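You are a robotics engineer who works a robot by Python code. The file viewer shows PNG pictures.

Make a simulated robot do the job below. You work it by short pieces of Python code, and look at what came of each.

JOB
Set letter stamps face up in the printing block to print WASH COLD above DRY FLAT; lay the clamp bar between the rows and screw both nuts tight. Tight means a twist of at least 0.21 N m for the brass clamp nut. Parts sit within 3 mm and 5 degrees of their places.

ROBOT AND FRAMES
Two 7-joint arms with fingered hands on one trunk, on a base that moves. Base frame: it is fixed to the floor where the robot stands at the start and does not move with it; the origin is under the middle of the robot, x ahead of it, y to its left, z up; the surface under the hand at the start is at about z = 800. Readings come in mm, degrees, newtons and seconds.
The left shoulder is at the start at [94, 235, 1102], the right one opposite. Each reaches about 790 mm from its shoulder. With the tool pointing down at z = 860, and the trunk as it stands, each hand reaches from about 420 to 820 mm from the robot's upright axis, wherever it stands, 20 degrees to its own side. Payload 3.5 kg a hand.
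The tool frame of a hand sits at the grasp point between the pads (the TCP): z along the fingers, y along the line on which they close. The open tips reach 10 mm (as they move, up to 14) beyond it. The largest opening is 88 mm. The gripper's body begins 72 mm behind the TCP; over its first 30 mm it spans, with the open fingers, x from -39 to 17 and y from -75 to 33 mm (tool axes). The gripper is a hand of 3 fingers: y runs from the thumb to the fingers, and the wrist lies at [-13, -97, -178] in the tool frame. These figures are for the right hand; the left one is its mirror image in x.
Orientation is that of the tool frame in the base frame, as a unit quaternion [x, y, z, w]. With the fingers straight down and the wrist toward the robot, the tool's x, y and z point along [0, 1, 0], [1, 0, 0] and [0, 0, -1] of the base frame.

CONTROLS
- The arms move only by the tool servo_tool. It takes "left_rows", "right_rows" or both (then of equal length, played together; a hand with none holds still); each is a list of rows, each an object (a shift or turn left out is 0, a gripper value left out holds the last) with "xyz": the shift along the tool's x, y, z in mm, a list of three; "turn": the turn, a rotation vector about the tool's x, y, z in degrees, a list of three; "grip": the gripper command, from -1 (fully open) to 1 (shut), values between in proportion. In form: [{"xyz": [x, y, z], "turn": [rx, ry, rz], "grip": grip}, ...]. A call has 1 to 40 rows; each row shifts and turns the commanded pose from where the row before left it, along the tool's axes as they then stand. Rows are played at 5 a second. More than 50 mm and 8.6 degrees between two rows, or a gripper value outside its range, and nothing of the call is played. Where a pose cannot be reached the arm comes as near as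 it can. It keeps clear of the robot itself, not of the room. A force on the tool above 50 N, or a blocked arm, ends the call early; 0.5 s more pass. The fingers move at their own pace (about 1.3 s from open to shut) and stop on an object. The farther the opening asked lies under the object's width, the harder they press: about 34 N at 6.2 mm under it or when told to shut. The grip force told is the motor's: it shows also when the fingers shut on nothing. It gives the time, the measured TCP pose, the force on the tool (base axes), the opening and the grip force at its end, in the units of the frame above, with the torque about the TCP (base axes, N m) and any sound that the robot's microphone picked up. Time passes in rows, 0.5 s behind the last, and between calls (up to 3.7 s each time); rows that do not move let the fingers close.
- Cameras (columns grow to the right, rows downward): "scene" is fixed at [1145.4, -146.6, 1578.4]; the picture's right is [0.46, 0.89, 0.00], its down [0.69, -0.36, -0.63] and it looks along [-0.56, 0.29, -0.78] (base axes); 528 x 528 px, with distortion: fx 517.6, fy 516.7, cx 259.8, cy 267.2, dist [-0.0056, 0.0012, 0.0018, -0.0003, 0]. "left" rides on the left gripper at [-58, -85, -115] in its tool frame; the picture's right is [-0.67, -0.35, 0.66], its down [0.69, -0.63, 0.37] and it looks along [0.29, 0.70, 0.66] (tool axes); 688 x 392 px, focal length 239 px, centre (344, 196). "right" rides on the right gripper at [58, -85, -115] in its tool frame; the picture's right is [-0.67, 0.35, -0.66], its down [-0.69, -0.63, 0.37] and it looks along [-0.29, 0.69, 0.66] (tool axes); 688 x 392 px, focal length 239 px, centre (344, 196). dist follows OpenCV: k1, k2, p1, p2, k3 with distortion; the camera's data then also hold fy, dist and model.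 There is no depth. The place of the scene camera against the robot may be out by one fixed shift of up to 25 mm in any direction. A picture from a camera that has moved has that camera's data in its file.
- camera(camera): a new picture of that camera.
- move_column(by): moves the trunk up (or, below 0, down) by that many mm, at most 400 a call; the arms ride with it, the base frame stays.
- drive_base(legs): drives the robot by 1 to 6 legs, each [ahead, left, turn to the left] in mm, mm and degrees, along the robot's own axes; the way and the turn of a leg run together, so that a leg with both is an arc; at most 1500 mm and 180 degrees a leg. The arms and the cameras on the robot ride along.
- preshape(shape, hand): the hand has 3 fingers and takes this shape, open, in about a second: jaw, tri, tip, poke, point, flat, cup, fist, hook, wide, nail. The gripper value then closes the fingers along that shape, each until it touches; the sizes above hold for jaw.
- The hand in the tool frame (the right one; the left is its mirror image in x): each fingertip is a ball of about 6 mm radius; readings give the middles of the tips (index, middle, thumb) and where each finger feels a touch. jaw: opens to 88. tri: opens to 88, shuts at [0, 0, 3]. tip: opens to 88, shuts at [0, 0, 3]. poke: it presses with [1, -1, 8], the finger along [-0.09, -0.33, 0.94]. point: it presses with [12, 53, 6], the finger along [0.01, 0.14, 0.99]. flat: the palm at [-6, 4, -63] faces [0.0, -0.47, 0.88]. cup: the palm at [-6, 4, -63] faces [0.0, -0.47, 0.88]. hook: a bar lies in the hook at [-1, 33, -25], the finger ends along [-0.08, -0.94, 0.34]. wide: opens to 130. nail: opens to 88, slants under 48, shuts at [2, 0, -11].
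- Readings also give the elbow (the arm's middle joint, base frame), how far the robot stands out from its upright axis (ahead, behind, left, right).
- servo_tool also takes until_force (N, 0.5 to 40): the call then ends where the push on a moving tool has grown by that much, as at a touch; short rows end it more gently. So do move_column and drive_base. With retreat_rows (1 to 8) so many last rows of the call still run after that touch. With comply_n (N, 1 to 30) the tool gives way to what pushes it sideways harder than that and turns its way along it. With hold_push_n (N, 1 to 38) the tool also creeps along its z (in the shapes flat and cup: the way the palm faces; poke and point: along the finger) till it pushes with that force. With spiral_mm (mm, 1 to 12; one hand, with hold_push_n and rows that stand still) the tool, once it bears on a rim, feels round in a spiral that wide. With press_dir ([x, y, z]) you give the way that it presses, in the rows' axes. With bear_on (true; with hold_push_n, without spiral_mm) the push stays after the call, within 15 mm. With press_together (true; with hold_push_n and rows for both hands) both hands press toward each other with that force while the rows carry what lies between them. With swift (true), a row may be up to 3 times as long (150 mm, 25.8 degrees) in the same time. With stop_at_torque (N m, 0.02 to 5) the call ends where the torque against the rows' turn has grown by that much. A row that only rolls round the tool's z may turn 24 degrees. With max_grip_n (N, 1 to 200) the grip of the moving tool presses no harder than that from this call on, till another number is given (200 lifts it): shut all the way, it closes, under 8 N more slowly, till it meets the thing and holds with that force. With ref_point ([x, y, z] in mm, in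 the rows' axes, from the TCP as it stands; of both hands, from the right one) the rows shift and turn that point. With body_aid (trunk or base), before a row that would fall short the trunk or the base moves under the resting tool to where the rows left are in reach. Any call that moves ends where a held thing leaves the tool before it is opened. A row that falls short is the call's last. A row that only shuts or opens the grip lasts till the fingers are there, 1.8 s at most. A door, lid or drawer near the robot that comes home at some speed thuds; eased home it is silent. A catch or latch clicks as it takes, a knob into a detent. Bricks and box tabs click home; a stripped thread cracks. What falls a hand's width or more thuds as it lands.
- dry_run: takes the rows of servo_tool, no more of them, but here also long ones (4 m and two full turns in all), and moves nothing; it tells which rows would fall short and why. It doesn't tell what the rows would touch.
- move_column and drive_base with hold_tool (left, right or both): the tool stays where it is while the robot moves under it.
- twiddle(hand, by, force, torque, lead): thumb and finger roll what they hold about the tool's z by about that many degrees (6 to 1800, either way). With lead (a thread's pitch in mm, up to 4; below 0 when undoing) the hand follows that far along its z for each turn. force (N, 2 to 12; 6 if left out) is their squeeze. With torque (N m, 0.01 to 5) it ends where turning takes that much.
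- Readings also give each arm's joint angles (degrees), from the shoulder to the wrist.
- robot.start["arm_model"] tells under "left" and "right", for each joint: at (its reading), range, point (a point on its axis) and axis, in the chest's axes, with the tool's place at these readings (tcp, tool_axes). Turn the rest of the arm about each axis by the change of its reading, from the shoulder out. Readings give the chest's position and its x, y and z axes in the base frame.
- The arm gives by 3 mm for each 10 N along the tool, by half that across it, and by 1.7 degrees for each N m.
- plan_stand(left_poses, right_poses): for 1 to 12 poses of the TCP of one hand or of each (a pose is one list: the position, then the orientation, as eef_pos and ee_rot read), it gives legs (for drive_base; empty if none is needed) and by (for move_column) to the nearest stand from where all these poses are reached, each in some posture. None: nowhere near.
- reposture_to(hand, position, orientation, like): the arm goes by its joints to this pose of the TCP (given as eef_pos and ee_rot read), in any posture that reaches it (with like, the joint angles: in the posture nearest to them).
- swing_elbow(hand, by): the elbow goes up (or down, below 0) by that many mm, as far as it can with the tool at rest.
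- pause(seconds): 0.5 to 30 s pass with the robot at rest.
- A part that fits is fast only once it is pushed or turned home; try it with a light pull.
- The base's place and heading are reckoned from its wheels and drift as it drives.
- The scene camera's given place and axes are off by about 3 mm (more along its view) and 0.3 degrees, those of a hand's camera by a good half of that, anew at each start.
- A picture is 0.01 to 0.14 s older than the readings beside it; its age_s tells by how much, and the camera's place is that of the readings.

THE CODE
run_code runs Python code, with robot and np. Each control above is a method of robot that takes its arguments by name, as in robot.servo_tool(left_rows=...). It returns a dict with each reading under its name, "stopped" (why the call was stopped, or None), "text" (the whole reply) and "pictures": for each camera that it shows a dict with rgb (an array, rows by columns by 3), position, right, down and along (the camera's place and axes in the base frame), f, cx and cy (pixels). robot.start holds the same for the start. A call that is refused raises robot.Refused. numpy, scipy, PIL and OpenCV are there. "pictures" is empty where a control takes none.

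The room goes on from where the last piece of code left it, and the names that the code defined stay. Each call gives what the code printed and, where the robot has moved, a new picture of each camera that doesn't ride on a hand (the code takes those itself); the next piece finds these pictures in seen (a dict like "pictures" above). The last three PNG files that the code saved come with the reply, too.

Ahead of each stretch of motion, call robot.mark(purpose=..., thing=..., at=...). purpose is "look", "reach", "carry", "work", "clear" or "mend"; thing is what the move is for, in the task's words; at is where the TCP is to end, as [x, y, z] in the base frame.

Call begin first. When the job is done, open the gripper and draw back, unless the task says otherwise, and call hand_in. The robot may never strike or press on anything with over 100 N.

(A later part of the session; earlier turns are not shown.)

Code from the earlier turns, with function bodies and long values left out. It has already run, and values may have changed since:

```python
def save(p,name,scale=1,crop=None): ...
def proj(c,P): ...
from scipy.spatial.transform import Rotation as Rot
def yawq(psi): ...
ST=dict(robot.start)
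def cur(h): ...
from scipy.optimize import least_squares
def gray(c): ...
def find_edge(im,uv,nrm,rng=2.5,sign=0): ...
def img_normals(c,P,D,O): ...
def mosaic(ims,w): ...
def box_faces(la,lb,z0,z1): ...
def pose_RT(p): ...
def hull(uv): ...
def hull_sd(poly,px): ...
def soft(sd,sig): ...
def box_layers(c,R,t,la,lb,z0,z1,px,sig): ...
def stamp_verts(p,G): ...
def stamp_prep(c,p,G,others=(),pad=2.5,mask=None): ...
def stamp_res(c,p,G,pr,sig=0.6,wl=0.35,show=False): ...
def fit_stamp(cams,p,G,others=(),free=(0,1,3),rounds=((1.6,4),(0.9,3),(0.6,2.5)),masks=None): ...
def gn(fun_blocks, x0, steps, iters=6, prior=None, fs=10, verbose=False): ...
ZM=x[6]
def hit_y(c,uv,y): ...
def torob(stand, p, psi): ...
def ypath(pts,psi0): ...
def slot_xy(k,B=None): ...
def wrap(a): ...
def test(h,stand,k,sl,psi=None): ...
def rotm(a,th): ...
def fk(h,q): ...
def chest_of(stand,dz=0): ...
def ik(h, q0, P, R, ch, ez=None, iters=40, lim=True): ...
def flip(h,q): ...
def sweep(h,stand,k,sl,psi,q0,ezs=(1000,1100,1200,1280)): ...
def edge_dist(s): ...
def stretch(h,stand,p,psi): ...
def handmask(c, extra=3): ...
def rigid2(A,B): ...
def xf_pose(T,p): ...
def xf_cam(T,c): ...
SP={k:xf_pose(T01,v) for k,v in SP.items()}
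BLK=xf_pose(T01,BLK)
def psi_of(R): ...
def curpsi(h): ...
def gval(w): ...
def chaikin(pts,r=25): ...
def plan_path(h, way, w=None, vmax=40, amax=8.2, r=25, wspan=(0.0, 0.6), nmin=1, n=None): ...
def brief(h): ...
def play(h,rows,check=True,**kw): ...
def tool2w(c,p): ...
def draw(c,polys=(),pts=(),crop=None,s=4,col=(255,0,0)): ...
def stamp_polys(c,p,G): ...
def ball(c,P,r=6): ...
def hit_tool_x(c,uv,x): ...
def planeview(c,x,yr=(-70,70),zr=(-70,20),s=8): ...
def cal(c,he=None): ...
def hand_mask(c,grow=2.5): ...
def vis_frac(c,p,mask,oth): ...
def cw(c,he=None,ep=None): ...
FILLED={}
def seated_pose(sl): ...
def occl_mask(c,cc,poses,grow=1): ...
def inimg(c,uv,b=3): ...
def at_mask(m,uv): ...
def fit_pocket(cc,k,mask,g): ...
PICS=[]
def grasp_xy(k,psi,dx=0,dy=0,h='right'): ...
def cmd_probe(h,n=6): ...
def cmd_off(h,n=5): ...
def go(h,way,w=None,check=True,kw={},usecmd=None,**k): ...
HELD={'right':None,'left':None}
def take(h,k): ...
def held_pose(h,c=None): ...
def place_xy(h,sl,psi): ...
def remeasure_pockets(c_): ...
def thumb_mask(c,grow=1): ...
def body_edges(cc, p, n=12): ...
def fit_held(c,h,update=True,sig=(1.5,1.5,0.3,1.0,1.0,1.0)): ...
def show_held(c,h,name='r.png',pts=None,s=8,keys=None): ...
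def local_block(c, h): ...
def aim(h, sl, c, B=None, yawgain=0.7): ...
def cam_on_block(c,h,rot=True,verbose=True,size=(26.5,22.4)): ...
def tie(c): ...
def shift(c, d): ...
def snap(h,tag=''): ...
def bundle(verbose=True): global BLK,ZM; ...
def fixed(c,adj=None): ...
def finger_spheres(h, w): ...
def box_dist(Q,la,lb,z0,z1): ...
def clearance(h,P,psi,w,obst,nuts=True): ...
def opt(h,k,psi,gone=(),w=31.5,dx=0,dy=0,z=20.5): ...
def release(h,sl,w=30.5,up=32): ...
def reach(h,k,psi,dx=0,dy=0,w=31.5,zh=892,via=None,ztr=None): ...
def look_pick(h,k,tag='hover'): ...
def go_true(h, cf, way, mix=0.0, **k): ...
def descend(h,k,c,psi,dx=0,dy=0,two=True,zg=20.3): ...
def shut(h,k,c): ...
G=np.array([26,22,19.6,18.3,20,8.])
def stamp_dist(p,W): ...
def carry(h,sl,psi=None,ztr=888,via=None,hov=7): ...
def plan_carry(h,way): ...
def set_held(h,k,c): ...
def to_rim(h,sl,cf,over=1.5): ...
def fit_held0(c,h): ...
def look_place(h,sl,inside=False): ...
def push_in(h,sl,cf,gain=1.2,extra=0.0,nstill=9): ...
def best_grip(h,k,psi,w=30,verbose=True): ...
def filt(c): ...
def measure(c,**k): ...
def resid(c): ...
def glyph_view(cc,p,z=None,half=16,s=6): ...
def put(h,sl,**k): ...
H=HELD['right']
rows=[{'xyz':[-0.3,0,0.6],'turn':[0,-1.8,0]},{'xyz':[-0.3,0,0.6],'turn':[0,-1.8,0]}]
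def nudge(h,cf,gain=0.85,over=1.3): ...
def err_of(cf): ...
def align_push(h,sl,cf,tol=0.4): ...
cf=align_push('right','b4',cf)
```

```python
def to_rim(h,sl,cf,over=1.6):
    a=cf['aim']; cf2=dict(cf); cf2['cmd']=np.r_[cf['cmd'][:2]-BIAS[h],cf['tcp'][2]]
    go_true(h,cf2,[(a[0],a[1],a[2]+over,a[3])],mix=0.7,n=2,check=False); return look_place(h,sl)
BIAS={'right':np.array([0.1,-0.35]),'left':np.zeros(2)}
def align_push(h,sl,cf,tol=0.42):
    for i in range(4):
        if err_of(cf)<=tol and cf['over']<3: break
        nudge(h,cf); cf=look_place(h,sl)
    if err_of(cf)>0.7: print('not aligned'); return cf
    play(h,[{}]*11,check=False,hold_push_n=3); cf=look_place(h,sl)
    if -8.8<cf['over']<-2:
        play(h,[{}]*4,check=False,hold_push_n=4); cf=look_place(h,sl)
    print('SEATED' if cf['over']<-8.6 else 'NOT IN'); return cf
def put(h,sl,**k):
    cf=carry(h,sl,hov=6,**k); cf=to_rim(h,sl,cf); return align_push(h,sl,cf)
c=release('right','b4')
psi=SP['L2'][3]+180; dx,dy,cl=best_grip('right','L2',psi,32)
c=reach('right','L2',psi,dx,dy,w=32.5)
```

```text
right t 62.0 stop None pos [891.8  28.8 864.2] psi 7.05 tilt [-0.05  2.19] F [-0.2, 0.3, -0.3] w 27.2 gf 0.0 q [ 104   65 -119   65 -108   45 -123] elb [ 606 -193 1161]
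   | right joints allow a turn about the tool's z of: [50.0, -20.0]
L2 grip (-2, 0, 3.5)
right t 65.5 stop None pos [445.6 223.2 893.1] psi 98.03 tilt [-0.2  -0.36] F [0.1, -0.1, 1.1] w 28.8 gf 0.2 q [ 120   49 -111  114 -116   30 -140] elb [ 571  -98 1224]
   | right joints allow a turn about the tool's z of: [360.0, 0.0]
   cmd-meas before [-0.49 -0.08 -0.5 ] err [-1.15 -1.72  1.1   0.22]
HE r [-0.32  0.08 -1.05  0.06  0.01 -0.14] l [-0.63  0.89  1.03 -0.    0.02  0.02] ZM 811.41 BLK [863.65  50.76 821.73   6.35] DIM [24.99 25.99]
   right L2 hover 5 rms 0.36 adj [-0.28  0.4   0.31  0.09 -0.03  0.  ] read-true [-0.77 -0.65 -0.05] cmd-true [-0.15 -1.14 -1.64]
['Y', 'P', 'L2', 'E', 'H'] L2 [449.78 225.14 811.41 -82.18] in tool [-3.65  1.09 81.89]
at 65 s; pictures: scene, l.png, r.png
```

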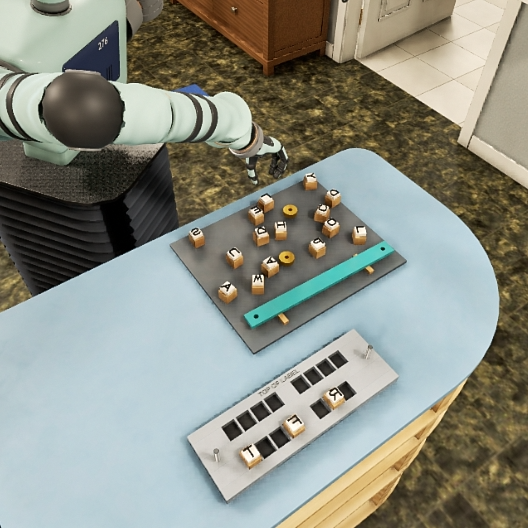

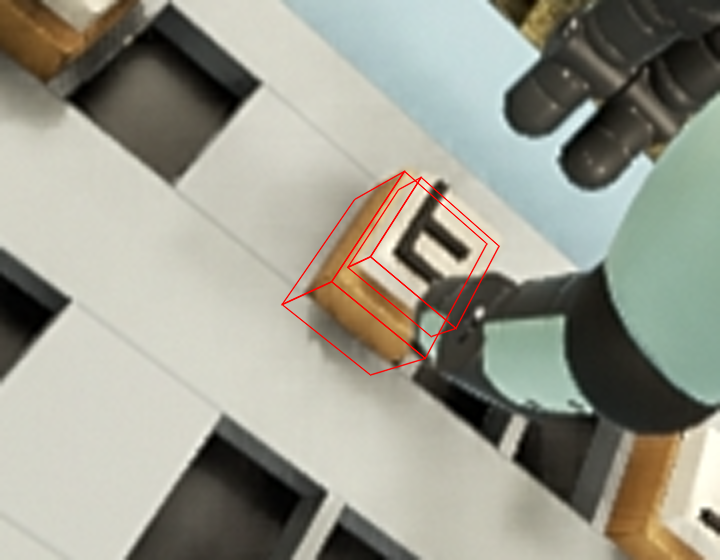

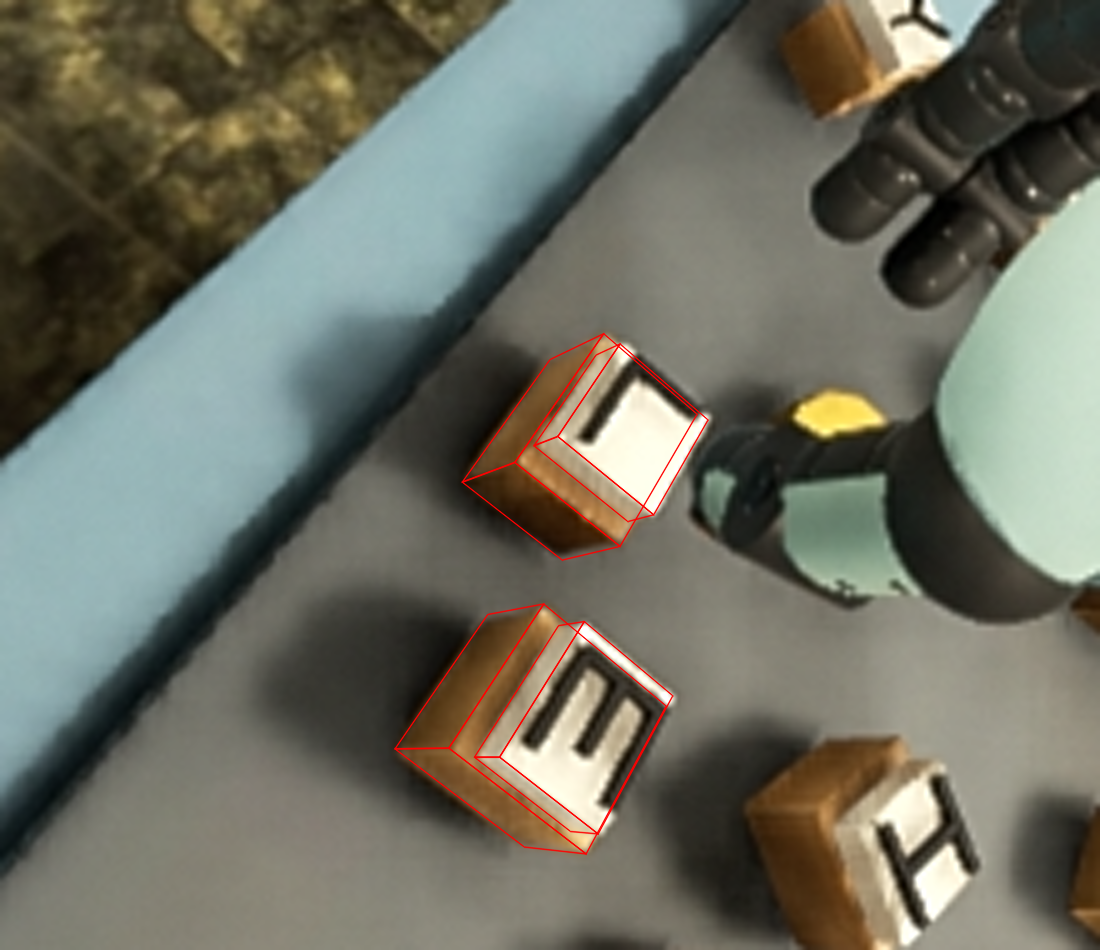

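```python
def release(h,sl,w=31,up=32):
    P,R=cur(h); robot.mark(purpose='clear',thing='letter stamp '+HELD[h]['k'][0],at=[float(P[0]),float(P[1]),float(P[2]+up)])
    r=play(h,[{'grip':gval(w)},{'xyz':[0,0,-6]},{'xyz':[0,0,-12]},{'xyz':[0,0,-(up-18)]}],check=False)
    FILLED[sl]=HELD[h]['k']; HELD[h]=None
    c=snap(h,'after '+sl); x_,n_=cam_on_block(c,h,verbose=False); cf=fixed(c,x_[:6]); cc=cw(cf); u=proj(cc,seated_pose(sl)[:3]).astype(int)
    save(draw(cc,stamp_polys(cc,seated_pose(sl),G),crop=(max(0,u[0]-90),u[1]-70,u[0]+90,u[1]+70),s=4),'l.png'); return c
def setgrip(rows,w,i=0):
    if w is not None: rows[min(i,len(rows)-1)]['grip']=gval(w)
    return rows
def reach(h,k,psi,dx=0,dy=0,w=34.5,zh=892,via=None,ztr=None):
    g_=grasp_xy(k,psi,dx,dy,h); P,R=cur(h); robot.mark(purpose='reach',thing='letter stamp '+k[0],at=[float(g_[0]),float(g_[1]),float(ZM+20.5)])
    ztr=ztr or zh+12; d=g_-P[:2]; d/=np.linalg.norm(d); off=np.r_[cmd_off(h),0]
    way=[(*(P[:2]+d*15),max(P[2],ztr),curpsi(h))]+(via or [])+[(*(g_-d*15),ztr,psi),(*g_,zh,psi)]
    play(h,setgrip(plan_path(h,[np.array(a,float)-off for a in way],r=30),w,2))
    return look_pick(h,k)
def descend(h,k,c,psi,dx=0,dy=0,two=False,zg=20.3,w=None):
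    g_=grasp_xy(k,psi,dx,dy,h); cf=fixed(c); base=0.35*cf['tcp']+0.65*cf['cmd']; d=np.r_[cur(h)[0]-base,0]
    z1=31.5 if two else zg
    play(h,setgrip(plan_path(h,[np.r_[g_,ZM+55,psi]+d,np.r_[g_,ZM+z1,psi]+d],vmax=22,r=10),w))
    if two:
        c=look_pick(h,k,'low'); cf=fixed(c); g_=grasp_xy(k,psi,dx,dy,h)
        go_true(h,cf,[(*g_,ZM+26,psi),(*g_,ZM+zg,psi)],vmax=8,r=3,until_force=4)
    return look_pick(h,k,'open')
print(opt('right','L2',psi,(),32.5,-1,0))
c=descend('right','L2',c,psi,-0.8,0,w=34.2)
t=fixed(c); q=t['R'].inv().apply(SP['L2'][:3]-t['tcp'])
if abs(q[0]+1.2)<2.2 and abs(q[1])<2 and 18.5<q[2]<22:
    shut('right','L2',c); cf=put('right','b5')
```

```text
{'E': 2.5}
right t 67.6 stop None pos [447.8 224.5 832.2] psi 98.14 tilt [0.11 0.12] F [-0.6, -0.2, -0.4] w 32.6 gf 0.0 q [ 110   46 -110  112 -132   31 -132] elb [ 582  -88 1171]
   | right joints allow a turn about the tool's z of: [360.0, -10.0]
HE r [-0.29  0.05 -1.05  0.04  0.02 -0.14] l [-0.63  0.87  1.03 -0.01  0.02  0.02] ZM 811.41 BLK [863.67  50.76 821.76   6.35] DIM [24.99 25.99]
   right L2 open 5 rms 0.58 adj [-0.35 -0.06  0.02  0.03  0.05  0.01] read-true [-0.21  0.01  0.21] cmd-true [ 0.18  0.34 -0.36]
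['Y', 'P', 'L2', 'E', 'H'] L2 [449.79 225.19 811.41 -82.2 ] in tool [-1.92  0.33 20.59]
right t 69.0 stop None pos [447.7 224.5 832.2] psi 98.14 tilt [0.11 0.01] F [0.6, 0.1, 0.4] w 20.7 gf 15.2 q [ 110   46 -110  112 -132   31 -132] elb [ 582  -88 1171]
   | left_mean force: [0.11, 0.03, -0.08] | right_mean force: [0.21, -0.08, 0.0] | right_touch: [[4.4, 12.0, 2.7], [-9.1, 11.9, 2.9], [0.4, -14.1, 2.3]] | right joints allow a turn about the tool's z of: [360.0, -10.0]
in tool at grasp [-1.92  0.33 21.54]
right t 73.5 stop None pos [893.1   1.8 848.3] psi 5.91 tilt [0.23 0.26] F [0.6, -0.1, 0.3] w 20.0 gf 15.6 q [ 102   67 -119   67 -112   45 -121] elb [ 607 -202 1158]
   | right_touch: [[3.7, 11.9, 2.7], [-9.1, 11.9, 2.9], [0.3, -13.5, 2.1]] | right joints allow a turn about the tool's z of: [60.0, -20.0]
held: change [-1.37 -0.5  -0.   -0.11 -1.28 -0.33] n 43 rms 0.29 in tool [-2.28 -1.09 21.54] yaw-psi 179.67 tilt [-1.59 -0.2 ]
foot - pocket [-2.22 -2.93] yaw err -0.71 foot over rim 6.7
   n 230 adj [-1.29 -0.86  0.8 ] cmd-true [ 0.14  0.38 -0.38]
right t 74.3 stop None pos [895.7   4.4 845.4] psi 6.49 tilt [-0.14 -0.33] F [-0.7, -0.7, -0.3] w 18.9 gf 14.9 q [ 101   66 -118   65 -110   45 -123] elb [ 607 -198 1152]
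   | right_touch: [[6.5, 12.4, 4.8], [-9.1, 13.1, 2.8], [-1.1, -13.4, 2.0]] | right joints allow a turn about the tool's z of: [50.0, -20.0]
held: change [-1.82 -0.55  0.    1.85 -0.66 -0.23] n 31 rms 0.23 in tool [-2.26 -1.55 21.55] yaw-psi -178.37 tilt [-0.51 -0.5 ]
foot - pocket [ 0.16 -0.07] yaw err 1.79 foot over rim 2.1
   n 224 adj [-0.8  -0.62 -0.19] cmd-true [-0.46 -0.16 -0.93]
right t 77.0 stop None pos [894.9   4.4 833.1] psi 6.49 tilt [ 0.02 -0.32] F [-0.3, -0.6, 0.6] w 19.7 gf 15.1 q [ 100   65 -118   64 -110   44 -122] elb [ 611 -193 1145]
   | left_mean force: [0.09, -0.27, -0.06] | right_mean force: [-0.55, -0.02, 0.27] | right_touch: [[5.8, 12.1, 3.1], [-9.1, 11.7, 3.3], [1.9, -14.4, 2.1]] | right joints allow a turn about the tool's z of: [50.0, -20.0]
foot - pocket [-0.34 -0.63] yaw err 1.71 foot over rim -8.8
   n 220 adj [-0.53  0.49 -0.39] cmd-true [ 0.2   0.12 -1.45]
SEATED
at 77 s; pictures: scene, r.png
```

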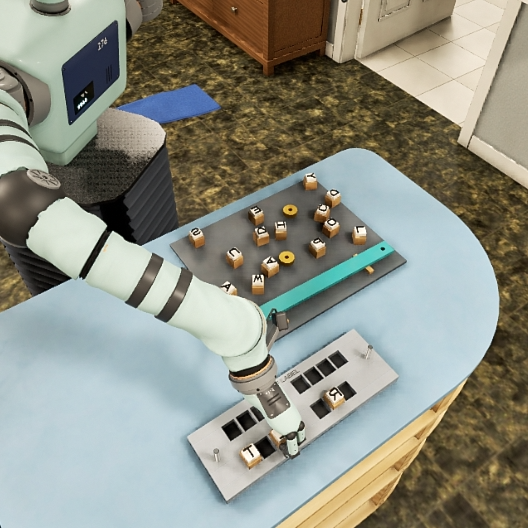

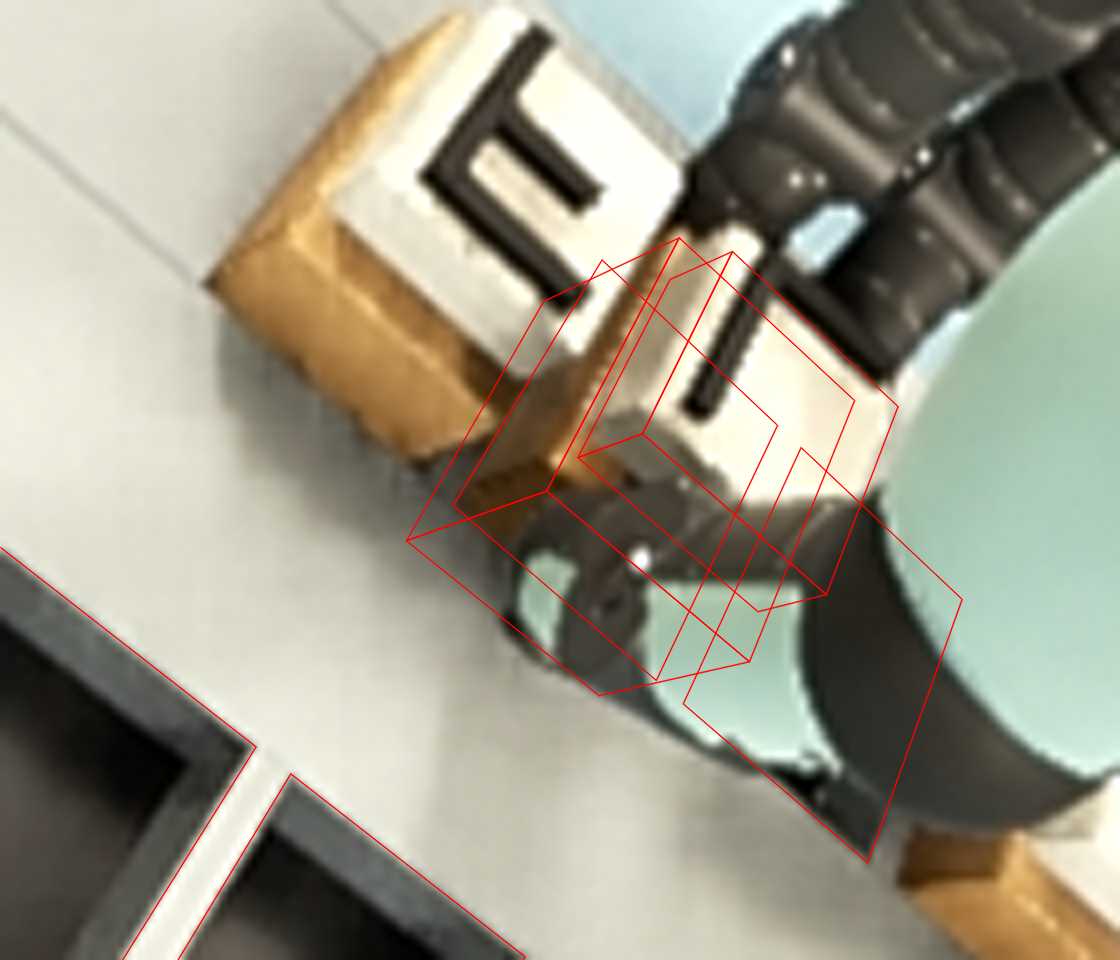

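```python
print(ST['right_fingertips'])
def fit_held(c,h,update=True,sig=(1.5,1.5,0.3,1.0,1.0,1.0)):
    cc=cw(c); p0=held_pose(h,c); p=p0.copy(); I=c['rgb'].astype(np.float32); ch=I[...,0]-I[...,2]
    m=thumb_mask(c)|occl_mask(c,cc,[seated_pose(s) for s in FILLED],2)
    for it in range(3):
        R,t=pose_RT(p); P,D,O,K=body_edges(cc,p); uv,n=img_normals(cc,P@R.T+t,D@R.T,O@R.T)
        off,mg,ok=find_edge(ch,uv,n,3 if it==0 else 1.6,-1); ok&=(mg>12)&~at_mask(m,uv); tgt=uv+off[:,None]*n; w=np.where(K=='t',0.5,1.)
        def f(x):
            q=p0+x; R,t=pose_RT(q); return np.r_[(np.sum((proj(cc,P@R.T+t)-tgt)*n,1)*w)[ok]/0.5,x/np.array(sig)]
        s=least_squares(f,p-p0,loss='soft_l1',f_scale=1.); p=p0+s.x
    res=s.fun[:-6]*0.5; nl=(ok&(K=='b')&(np.abs(D[:,0])>.5)).sum(); ns=(ok&(K=='b')&(np.abs(D[:,1])>.5)).sum(); good=nl>=8 and ns>=3
    if update and good:
        R,t=pose_RT(p); HELD[h]['p']=c['R'].inv().apply(t-c['tcp']); HELD[h]['R']=c['R'].inv()*Rot.from_matrix(R)
    print('held:','ok' if good else 'HIDDEN',np.round(p-p0,2),'n',ok.sum(),nl,ns,'rms %.2f'%np.std(res),'in tool',np.round(HELD[h]['p'],2),'yaw-psi %.2f'%wrap(p[3]-psi_of(c['R'])))
    HELD[h]['good']=good
    return p,tgt[ok]
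def fit_held0(c,h):
    H=HELD[h]
    if 'p0' not in H: H['p0']=H['p'].copy(); H['R0']=H['R']
    last=(H['p'].copy(),H['R']); H['p']=H['p0'].copy(); H['R']=H['R0']; out=fit_held(c,h,sig=(1.5,1.5,0.05,.8,.6,.6))
    if not H['good']: H['p'],H['R']=last
    return out
def put(h,sl,hov=15,**k):
    cf=carry(h,sl,hov=hov,**k)
    if not HELD[h]['good']: print('held stamp not seen'); return cf
    cf=to_rim(h,sl,cf); return align_push(h,sl,cf)
def plan_carry(h,way):
    off=np.r_[cmd_off(h),0]; way=[np.array(a,float)-off for a in way]
    way[-1]=way[-1]+[0,0,7,0]
    return plan_path(h,way,r=16)+[{'xyz':[0,0,7]}]
def to_rim(h,sl,cf,over=1.8):
    a=cf['aim']; cf2=dict(cf); cf2['cmd']=np.r_[cf['cmd'][:2]-BIAS[h],cf['tcp'][2]]
    go_true(h,cf2,[(a[0],a[1],(a[2]+over+cf['tcp'][2])/2,a[3]),(a[0],a[1],a[2]+over,a[3])],mix=0.7,n=3,r=2,check=False); return look_place(h,sl)
def grab(h,k,c,psi,dx=0,dy=0,**kw):
    c=descend(h,k,c,psi,dx,dy,**kw); t=fixed(c); q=t['R'].inv().apply(SP[k][:3]-t['tcp']); s=1 if h=='right' else -1
    if ST['stopped'] is None and abs(q[0]+1.2*s)<2.4 and abs(q[1])<2.2 and 18.5<q[2]<22:
        shut(h,k,c); return True
    print('grasp pose off'); return False
c=release('right','b5')
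psi=SP['H'][3]-180; dx,dy,cl=best_grip('right','H',psi,33)
c=reach('right','H',psi,dx,dy)
```

```text
[[5.8, 14.9, 3.3], [-10.0, 16.3, 3.8], [0.8, -16.6, 2.1]]
right t 79.2 stop None pos [895.5   4.4 864.3] psi 6.49 tilt [ 0.02 -0.32] F [-0.2, -0.9, -0.2] w 30.2 gf 0.1 q [ 104   68 -118   66 -110   47 -125] elb [ 606 -204 1167]
   | right joints allow a turn about the tool's z of: [60.0, -20.0]
H grip (0, 0, 5)
right t 82.9 stop None pos [533.5 212.8 892.5] psi -24.08 tilt [-0.28  0.23] F [-0.5, -0.3, 0.4] w 33.2 gf 0.0 q [ 124   28 -114   90 -117  103  -67] elb [ 512   -2 1220]
   | right joints allow a turn about the tool's z of: [230.0, -110.0]
HE r [-0.35  0.06 -1.06  0.05  0.02 -0.13] l [-0.59  0.96  1.05 -0.01  0.02  0.04] ZM 811.31 BLK [863.7   50.68 821.76   6.33] DIM [24.99 25.99]
   right H hover 7 rms 0.33 adj [ 0.46 -0.71  0.06 -0.    0.   -0.03] read-true [ 0.73 -0.19 -1.15] cmd-true [ 1.03 -0.18 -0.08]
['C', 'O', 'L1', 'P', 'E', 'H', 'S'] H [532.99 212.53 811.31 155.93] in tool [-0.26  0.82 82.34]
at 83 s; pictures: scene, l.png, r.png
```

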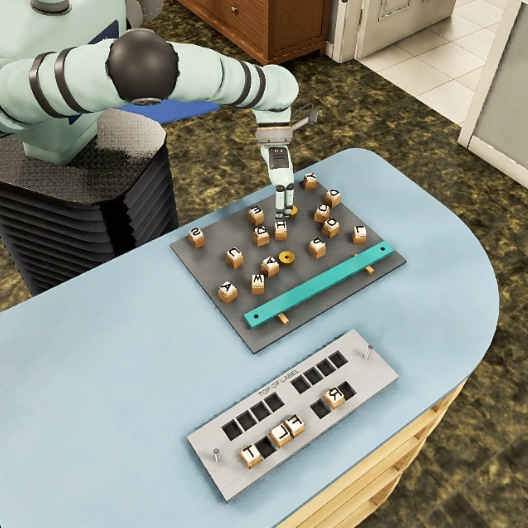

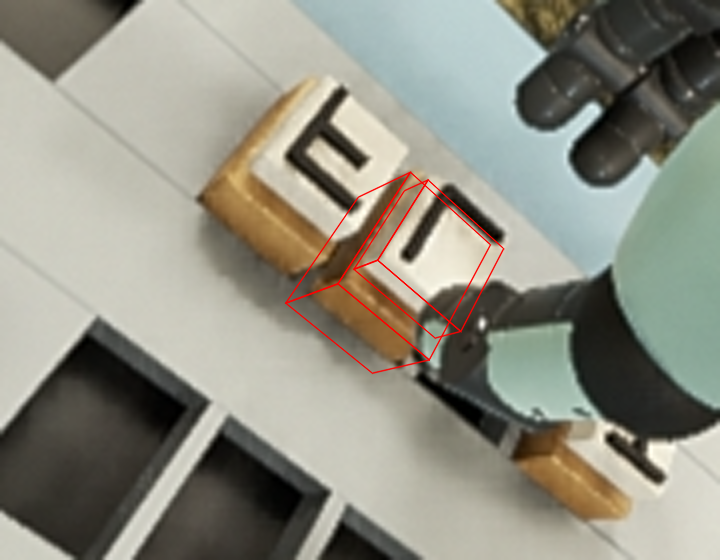

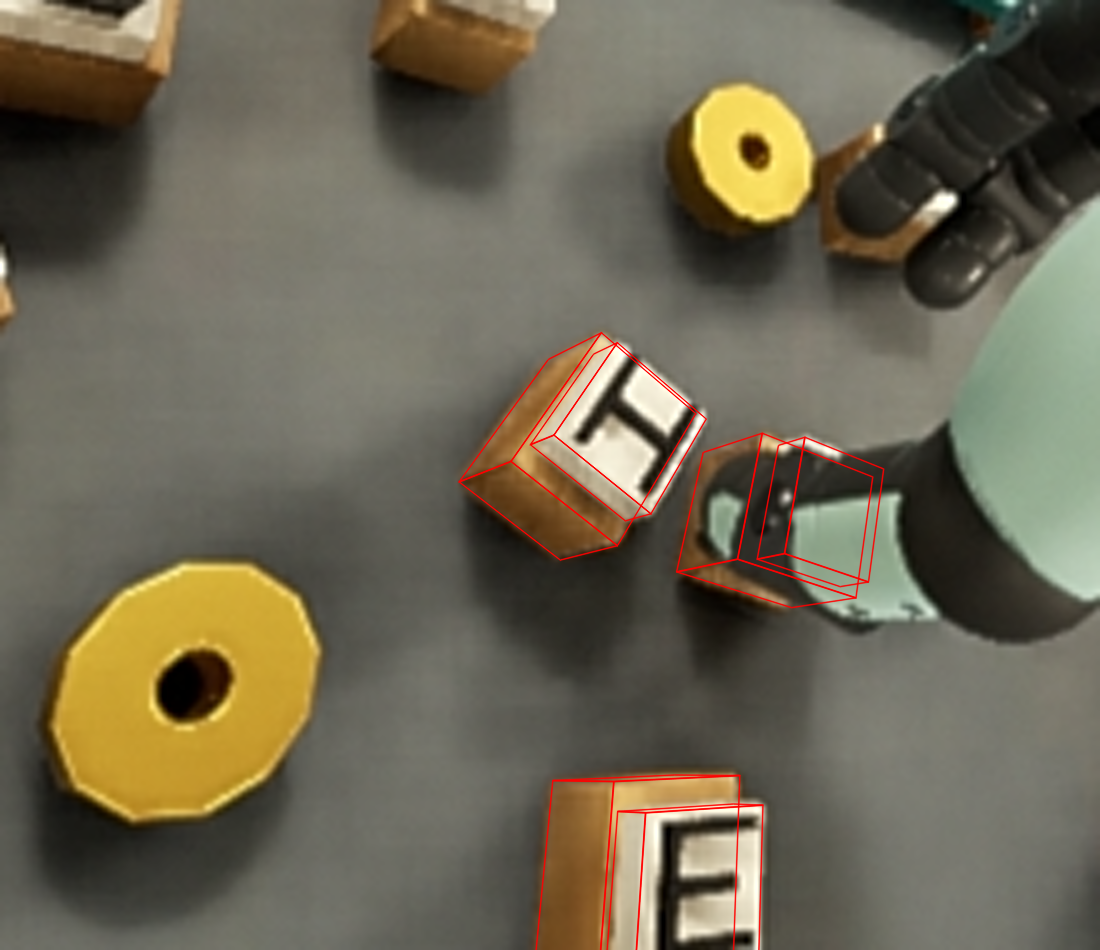

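```python
if grab('right','H',c,psi): cf=put('right','t3')
```

```text
right t 84.2 stop None pos [532.6 215.3 833.5] psi -23.67 tilt [ 0.13 -0.19] F [0.2, -0.7, 0.3] w 33.2 gf 0.1 q [ 117   23 -116   86 -121   99  -62] elb [ 509   17 1178]
   | right joints allow a turn about the tool's z of: [230.0, -280.0]
HE r [-0.36  0.07 -1.05  0.05  0.03 -0.13] l [-0.59  0.96  1.04 -0.01  0.02  0.03] ZM 811.34 BLK [863.68  50.71 821.76   6.34] DIM [24.99 25.99]
   right H open 7 rms 0.85 adj [ 0.25  0.03 -0.81  0.03 -0.01  0.02] read-true [-0.83  1.26  1.05] cmd-true [ 0.48 -0.8  -0.9 ]
['C', 'O', 'L1', 'P', 'E', 'H', 'S'] H [532.93 212.53 811.34 156.03] in tool [-1.59  0.05 21.09]
right t 85.6 stop None pos [532.5 215.1 833.6] psi -23.67 tilt [ 0.13 -0.19] F [0.7, 0.3, 0.2] w 20.6 gf 15.3 q [ 117   23 -116   86 -121   99  -62] elb [ 509   17 1178]
   | left_mean force: [0.12, -0.16, -0.07] | right_mean force: [0.12, 0.09, 0.15] | right_touch: [[5.8, 11.0, 2.4], [-9.5, 12.9, 2.8], [-0.3, -13.6, 2.2]] | right joints allow a turn about the tool's z of: [230.0, -280.0]
in tool at grasp [-1.59  0.05 22.04]
right t 89.2 stop None pos [836.5  73.5 859. ] psi 6.08 tilt [0.16 0.01] F [-0.1, 0.6, 0.4] w 19.3 gf 14.6 q [ 108   61 -120   75 -120   54 -108] elb [ 604 -169 1180]
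   | right_touch: [[5.9, 11.9, 3.7], [-9.0, 12.1, 2.9], [0.2, -13.7, 1.4]] | right joints allow a turn about the tool's z of: [60.0, -40.0]
held: ok [-1.24  0.74 -0.   -0.11 -1.19 -0.26] n 44 12 8 rms 0.26 in tool [-0.73 -1.1  22.04] yaw-psi 179.61
foot - pocket [-1.64 -0.73] yaw err -0.76 foot over rim 15.6
   n 213 adj [ 0.43 -0.29  0.32] cmd-true [ 0.12  0.6  -1.1 ]
right t 90.1 stop None pos [835.9  76.5 843.7] psi 6.49 tilt [-0.25  0.07] F [-0.2, 0.2, 0.2] w 19.3 gf 14.7 q [ 106   60 -120   74 -120   52 -108] elb [ 600 -164 1165]
   | right_touch: [[6.1, 11.8, 4.2], [-9.2, 11.6, 2.7], [-0.4, -14.0, 2.5]] | right joints allow a turn about the tool's z of: [60.0, -30.0]
held: ok [-1.16  0.56  0.    0.41 -0.93 -0.3 ] n 43 12 7 rms 0.19 in tool [-0.91 -1.03 22.05] yaw-psi -179.87
foot - pocket [-0.5   0.69] yaw err 0.30 foot over rim 1.3
   n 194 adj [-1.07  0.37  0.65] cmd-true [ 0.5  -0.81 -0.43]
right t 90.5 stop None pos [838.2  74.1 845. ] psi 6.49 tilt [-0.26  0.23] F [0.2, -0.1, -0.9] w 18.9 gf 15.0 q [ 106   61 -120   74 -120   52 -108] elb [ 604 -164 1165]
   | right_touch: [[6.3, 12.0, 3.3], [-9.2, 12.0, 3.1], [0.7, -13.7, 1.4]] | right joints allow a turn about the tool's z of: [60.0, -30.0]
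held: ok [-1.48  1.3  -0.   -0.6  -1.52 -0.15] n 43 12 7 rms 0.23 in tool [-0.13 -1.27 22.05] yaw-psi 179.13
foot - pocket [0.07 0.13] yaw err -0.72 foot over rim 1.7
   n 193 adj [-0.95  1.21 -1.64] cmd-true [ 0.32  0.29 -0.89]
right t 93.0 stop None pos [837.7  75.3 834.8] psi 6.49 tilt [-0.25  0.07] F [-0.6, -0.3, 0.6] w 19.1 gf 14.9 q [ 105   60 -120   73 -120   52 -108] elb [ 604 -163 1160]
   | left_mean force: [0.06, -0.2, 0.07] | right_mean force: [-0.56, -0.22, 0.19] | right_touch: [[6.0, 12.2, 4.1], [-9.1, 12.0, 2.8], [1.1, -14.6, 1.5]] | right joints allow a turn about the tool's z of: [60.0, -30.0]
foot - pocket [0.14 0.66] yaw err -0.75 foot over rim -8.3
   n 188 adj [-0.8   1.6   0.88] cmd-true [ 0.21 -0.47 -1.51]
right t 93.9 stop None pos [838.3  74.  833.3] psi 6.49 tilt [-0.17  0.15] F [-1.5, 0.1, 3.5] w 19.1 gf 15.4 q [ 104   60 -119   72 -120   51 -107] elb [ 607 -158 1156]
   | left_mean force: [0.04, -0.08, -0.07] | right_mean force: [-0.99, -0.13, 2.21] | right_touch: [[6.1, 11.5, 4.0], [-9.0, 11.7, 3.4], [0.3, -13.7, 1.9]] | right joints allow a turn about the tool's z of: [60.0, -30.0]
foot - pocket [0.39 0.45] yaw err -0.75 foot over rim -9.5
   n 189 adj [-0.62  0.24 -0.83] cmd-true [-0.1  -0.29 -2.81]
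SEATED
at 94 s; pictures: scene, r.png
```

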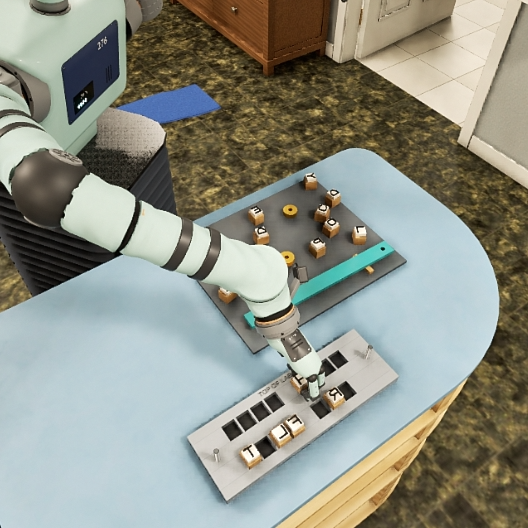

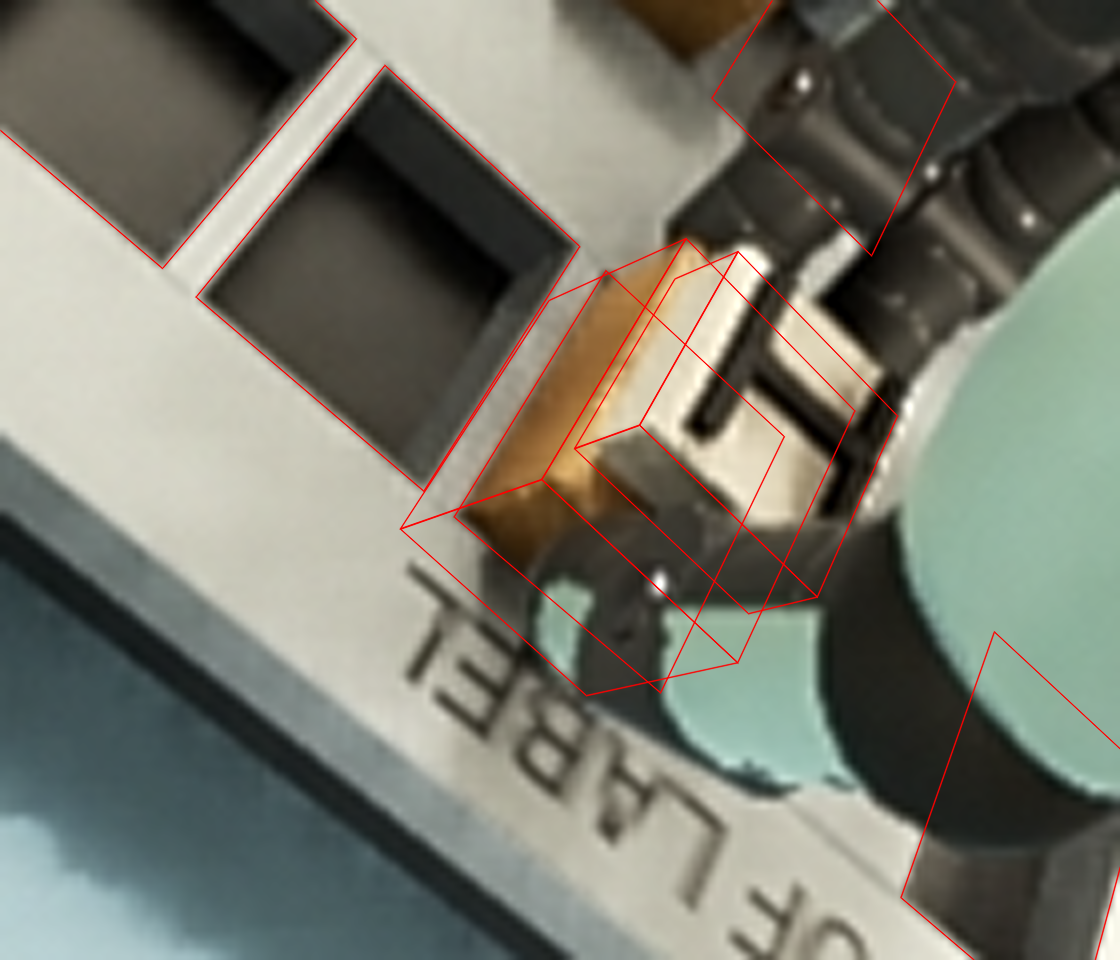

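```python
def align_push(h,sl,cf,tol=0.42):
    for i in range(4):
        if err_of(cf)<=tol and cf['over']<3: break
        nudge(h,cf); cf=look_place(h,sl)
    if err_of(cf)>0.7: print('not aligned'); return cf
    play(h,[{}]*12,check=False,hold_push_n=3.5); cf=look_place(h,sl)
    if -8.6<cf['over']<-2:
        play(h,[{}]*4,check=False,hold_push_n=4); cf=look_place(h,sl)
    print('SEATED' if cf['over']<-8.6 else 'NOT IN'); return cf
c=release('right','t3')
psi=SP['S'][3]; dx,dy,cl=best_grip('right','S',psi,33)
c=reach('right','S',psi,dx,dy)
ims=[]
for l in PICS:
    if l['tag'] in ('T low','T open','T hover','S hover'):
        g_=glyph_view(cw(fixed(l)),SP['S'],ZM+29,half=13,s=10); ims+= [g_,g_[::-1,::-1]]
save(mosaic(ims,4),'s.png')
```

```text
right t 96.1 stop None pos [838.   73.2 863.5] psi 6.49 tilt [-0.26  0.23] F [0.0, 0.2, -0.3] w 29.5 gf 0.1 q [ 108   62 -120   74 -119   54 -111] elb [ 604 -168 1174]
   | right joints allow a turn about the tool's z of: [60.0, -40.0]
S grip (0, 0, 5)
right t 99.0 stop None pos [470.1  55.5 892.8] psi 4.14 tilt [ 0.41 -0.23] F [0.1, -0.3, -0.2] w 31.9 gf 0.1 q [ 127   48 -116  142 -140  100  -54] elb [ 551  -93 1258]
   | right joints allow a turn about the tool's z of: [250.0, -10.0]
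HE r [-0.37  0.15 -1.06  0.05  0.02 -0.12] l [-0.64  1.02  1.06 -0.01  0.02  0.04] ZM 811.37 BLK [863.73  50.68 821.74   6.32] DIM [24.99 25.99]
   right S hover 8 rms 0.89 adj [ 0.4   0.03 -0.94 -0.05 -0.02 -0.02] read-true [ 0.22 -0.64  0.45] cmd-true [-0.96  2.07 -1.51]
['P', 'E', 'D2', 'S', 'U', 'A1', 'W', 'A2'] S [469.7   58.1  811.37   4.02] in tool [ 2.46 -0.25 81.04]
at 99 s; pictures: scene, l.png, r.png, s.png
```

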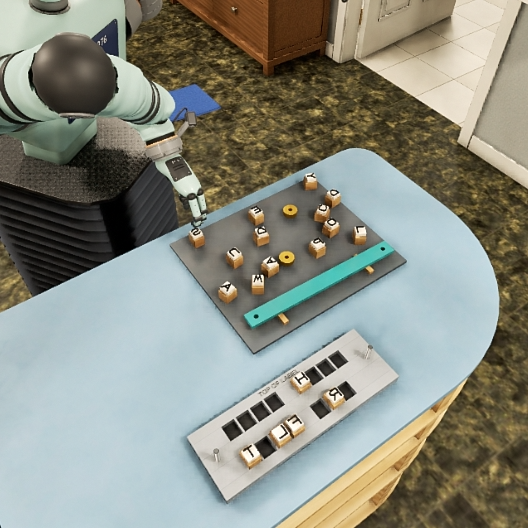

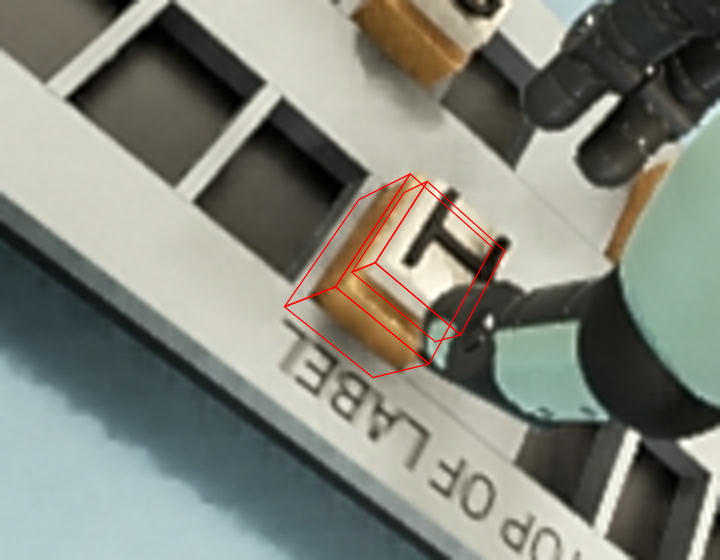

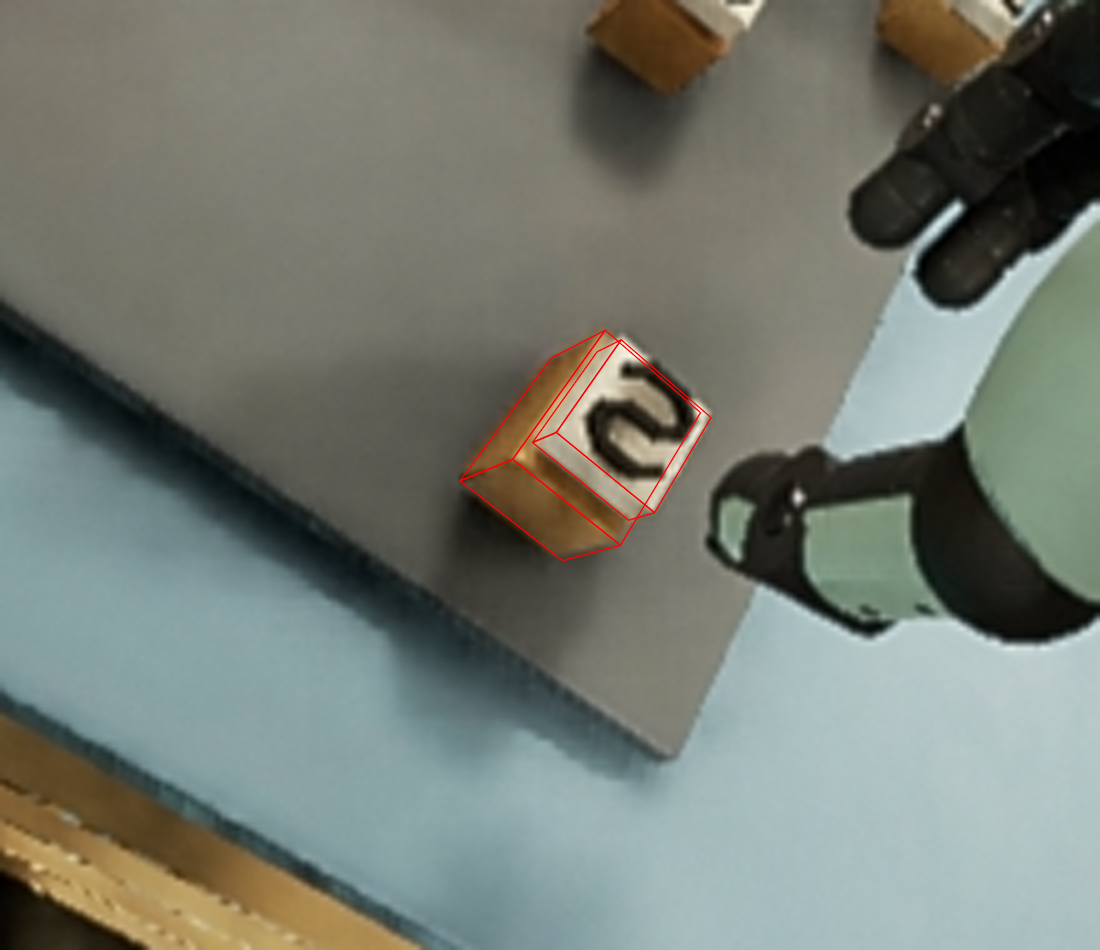

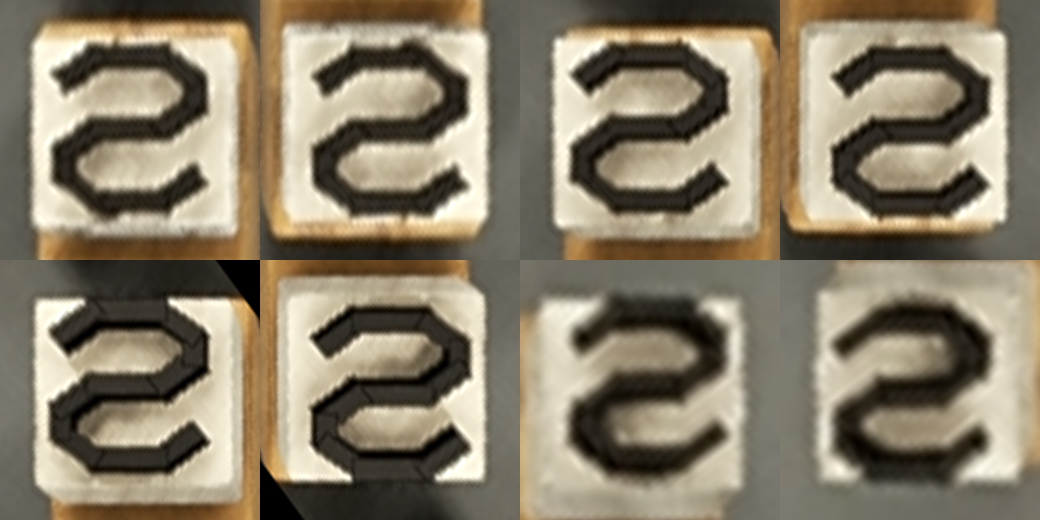

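```python
if grab('right','S',c,psi): cf=put('right','t2')
```

```text
right t 100.9 stop None pos [470.5  60.5 831.4] psi 4.13 tilt [-0.32 -0.01] F [0.3, 0.1, -0.4] w 31.9 gf 0.0 q [ 119   41 -120  137 -149   99  -48] elb [ 557  -60 1210]
   | right joints allow a turn about the tool's z of: [280.0, -20.0]
HE r [-0.32  0.18 -1.05  0.07  0.03 -0.12] l [-0.57  1.01  1.05 -0.01  0.02  0.04] ZM 811.31 BLK [863.7   50.72 821.7    6.33] DIM [24.99 25.99]
   right S open 6 rms 1.03 adj [-0.86  0.86 -0.88  0.01  0.05  0.  ] read-true [-0.28 -0.01 -0.18] cmd-true [-1.77 -0.48 -0.41]
['E', 'D2', 'S', 'U', 'A1', 'W'] S [469.65  58.08 811.31   4.05] in tool [-2.38 -1.08 20.2 ]
right t 102.8 stop None pos [470.6  59.2 832.5] psi 4.13 tilt [-0.32 -0.01] F [0.7, -0.4, -0.7] w 20.2 gf 14.9 q [ 119   41 -120  137 -149   99  -48] elb [ 560  -59 1212]
   | left_mean force: [0.09, -0.01, -0.16] | right_mean force: [-0.16, 0.21, -0.06] | right_touch: [[5.1, 12.1, 2.9], [-9.6, 12.7, 2.2], [0.2, -13.7, 2.0]] | right joints allow a turn about the tool's z of: [280.0, -20.0]
in tool at grasp [-2.38 -1.08 21.15]
right t 106.1 stop None pos [834.9 101.9 858.6] psi 6.49 tilt [-0.26  0.23] F [-0.5, 0.7, 0.7] w 20.1 gf 14.1 q [ 106   56 -118   69 -118   55 -112] elb [ 601 -143 1166]
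   | right_touch: [[6.8, 12.0, 4.3], [-9.5, 11.4, 3.0], [0.5, -14.2, 1.7]] | right joints allow a turn about the tool's z of: [50.0, -40.0]
held: ok [0.14 0.84 0.   0.41 0.98 0.08] n 24 12 6 rms 0.18 in tool [-1.56 -0.85 21.15] yaw-psi 0.33
foot - pocket [1.27 1.29] yaw err 0.38 foot over rim 16.6
   n 198 adj [-0.25 -0.19  0.7 ] cmd-true [-1.45 -0.51 -0.93]
right t 107.8 stop None pos [833.1  99.1 844.5] psi 6.00 tilt [ 0.09 -0.24] F [0.1, 0.8, 0.7] w 20.1 gf 14.9 q [ 105   56 -118   69 -120   55 -109] elb [ 602 -141 1159]
   | right_touch: [[5.2, 11.8, 4.0], [-9.2, 11.7, 2.4], [0.2, -13.8, 1.8]] | right joints allow a turn about the tool's z of: [50.0, -40.0]
held: ok [-0.05  0.79 -0.    0.41  1.47  0.34] n 39 12 6 rms 0.29 in tool [-1.59 -1.05 21.15] yaw-psi 0.34
foot - pocket [-0.54 -0.81] yaw err -0.01 foot over rim 1.8
   n 182 adj [-1.   -0.31 -0.54] cmd-true [ 0.25  0.27 -0.97]
right t 108.1 stop None pos [834.8 101.9 844.9] psi 6.00 tilt [ 0.09 -0.24] F [0.5, 0.9, 0.7] w 20.1 gf 15.3 q [ 105   56 -118   69 -120   55 -109] elb [ 602 -141 1157]
   | right_touch: [[6.0, 12.1, 3.8], [-9.3, 11.2, 2.8], [1.0, -13.3, 2.1]] | right joints allow a turn about the tool's z of: [50.0, -40.0]
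held: ok [-0.09  0.95 -0.    0.01  0.88  0.25] n 40 12 6 rms 0.28 in tool [-1.42 -1.07 21.15] yaw-psi -0.06
foot - pocket [-0.22  0.15] yaw err -0.52 foot over rim 1.9
   n 184 adj [-0.37  0.56  0.35] cmd-true [ 0.55  0.15 -1.11]
right t 110.7 stop None pos [833.  101.5 832.4] psi 6.00 tilt [ 0.17 -0.15] F [-1.0, -0.5, 3.2] w 20.2 gf 15.1 q [ 103   55 -118   68 -120   54 -108] elb [ 608 -137 1151]
   | left_mean force: [-0.02, 0.15, 0.05] | right_mean force: [0.18, -0.48, 0.77] | right_touch: [[5.8, 12.0, 3.4], [-8.7, 12.1, 2.9], [1.5, -13.9, 2.5]] | right joints allow a turn about the tool's z of: [50.0, -40.0]
foot - pocket [-0.62  0.24] yaw err -0.46 foot over rim -9.6
   n 179 adj [ 0.03 -0.21  0.23] cmd-true [ 0.62 -0.02 -2.9 ]
SEATED
at 111 s; pictures: scene, r.png
```

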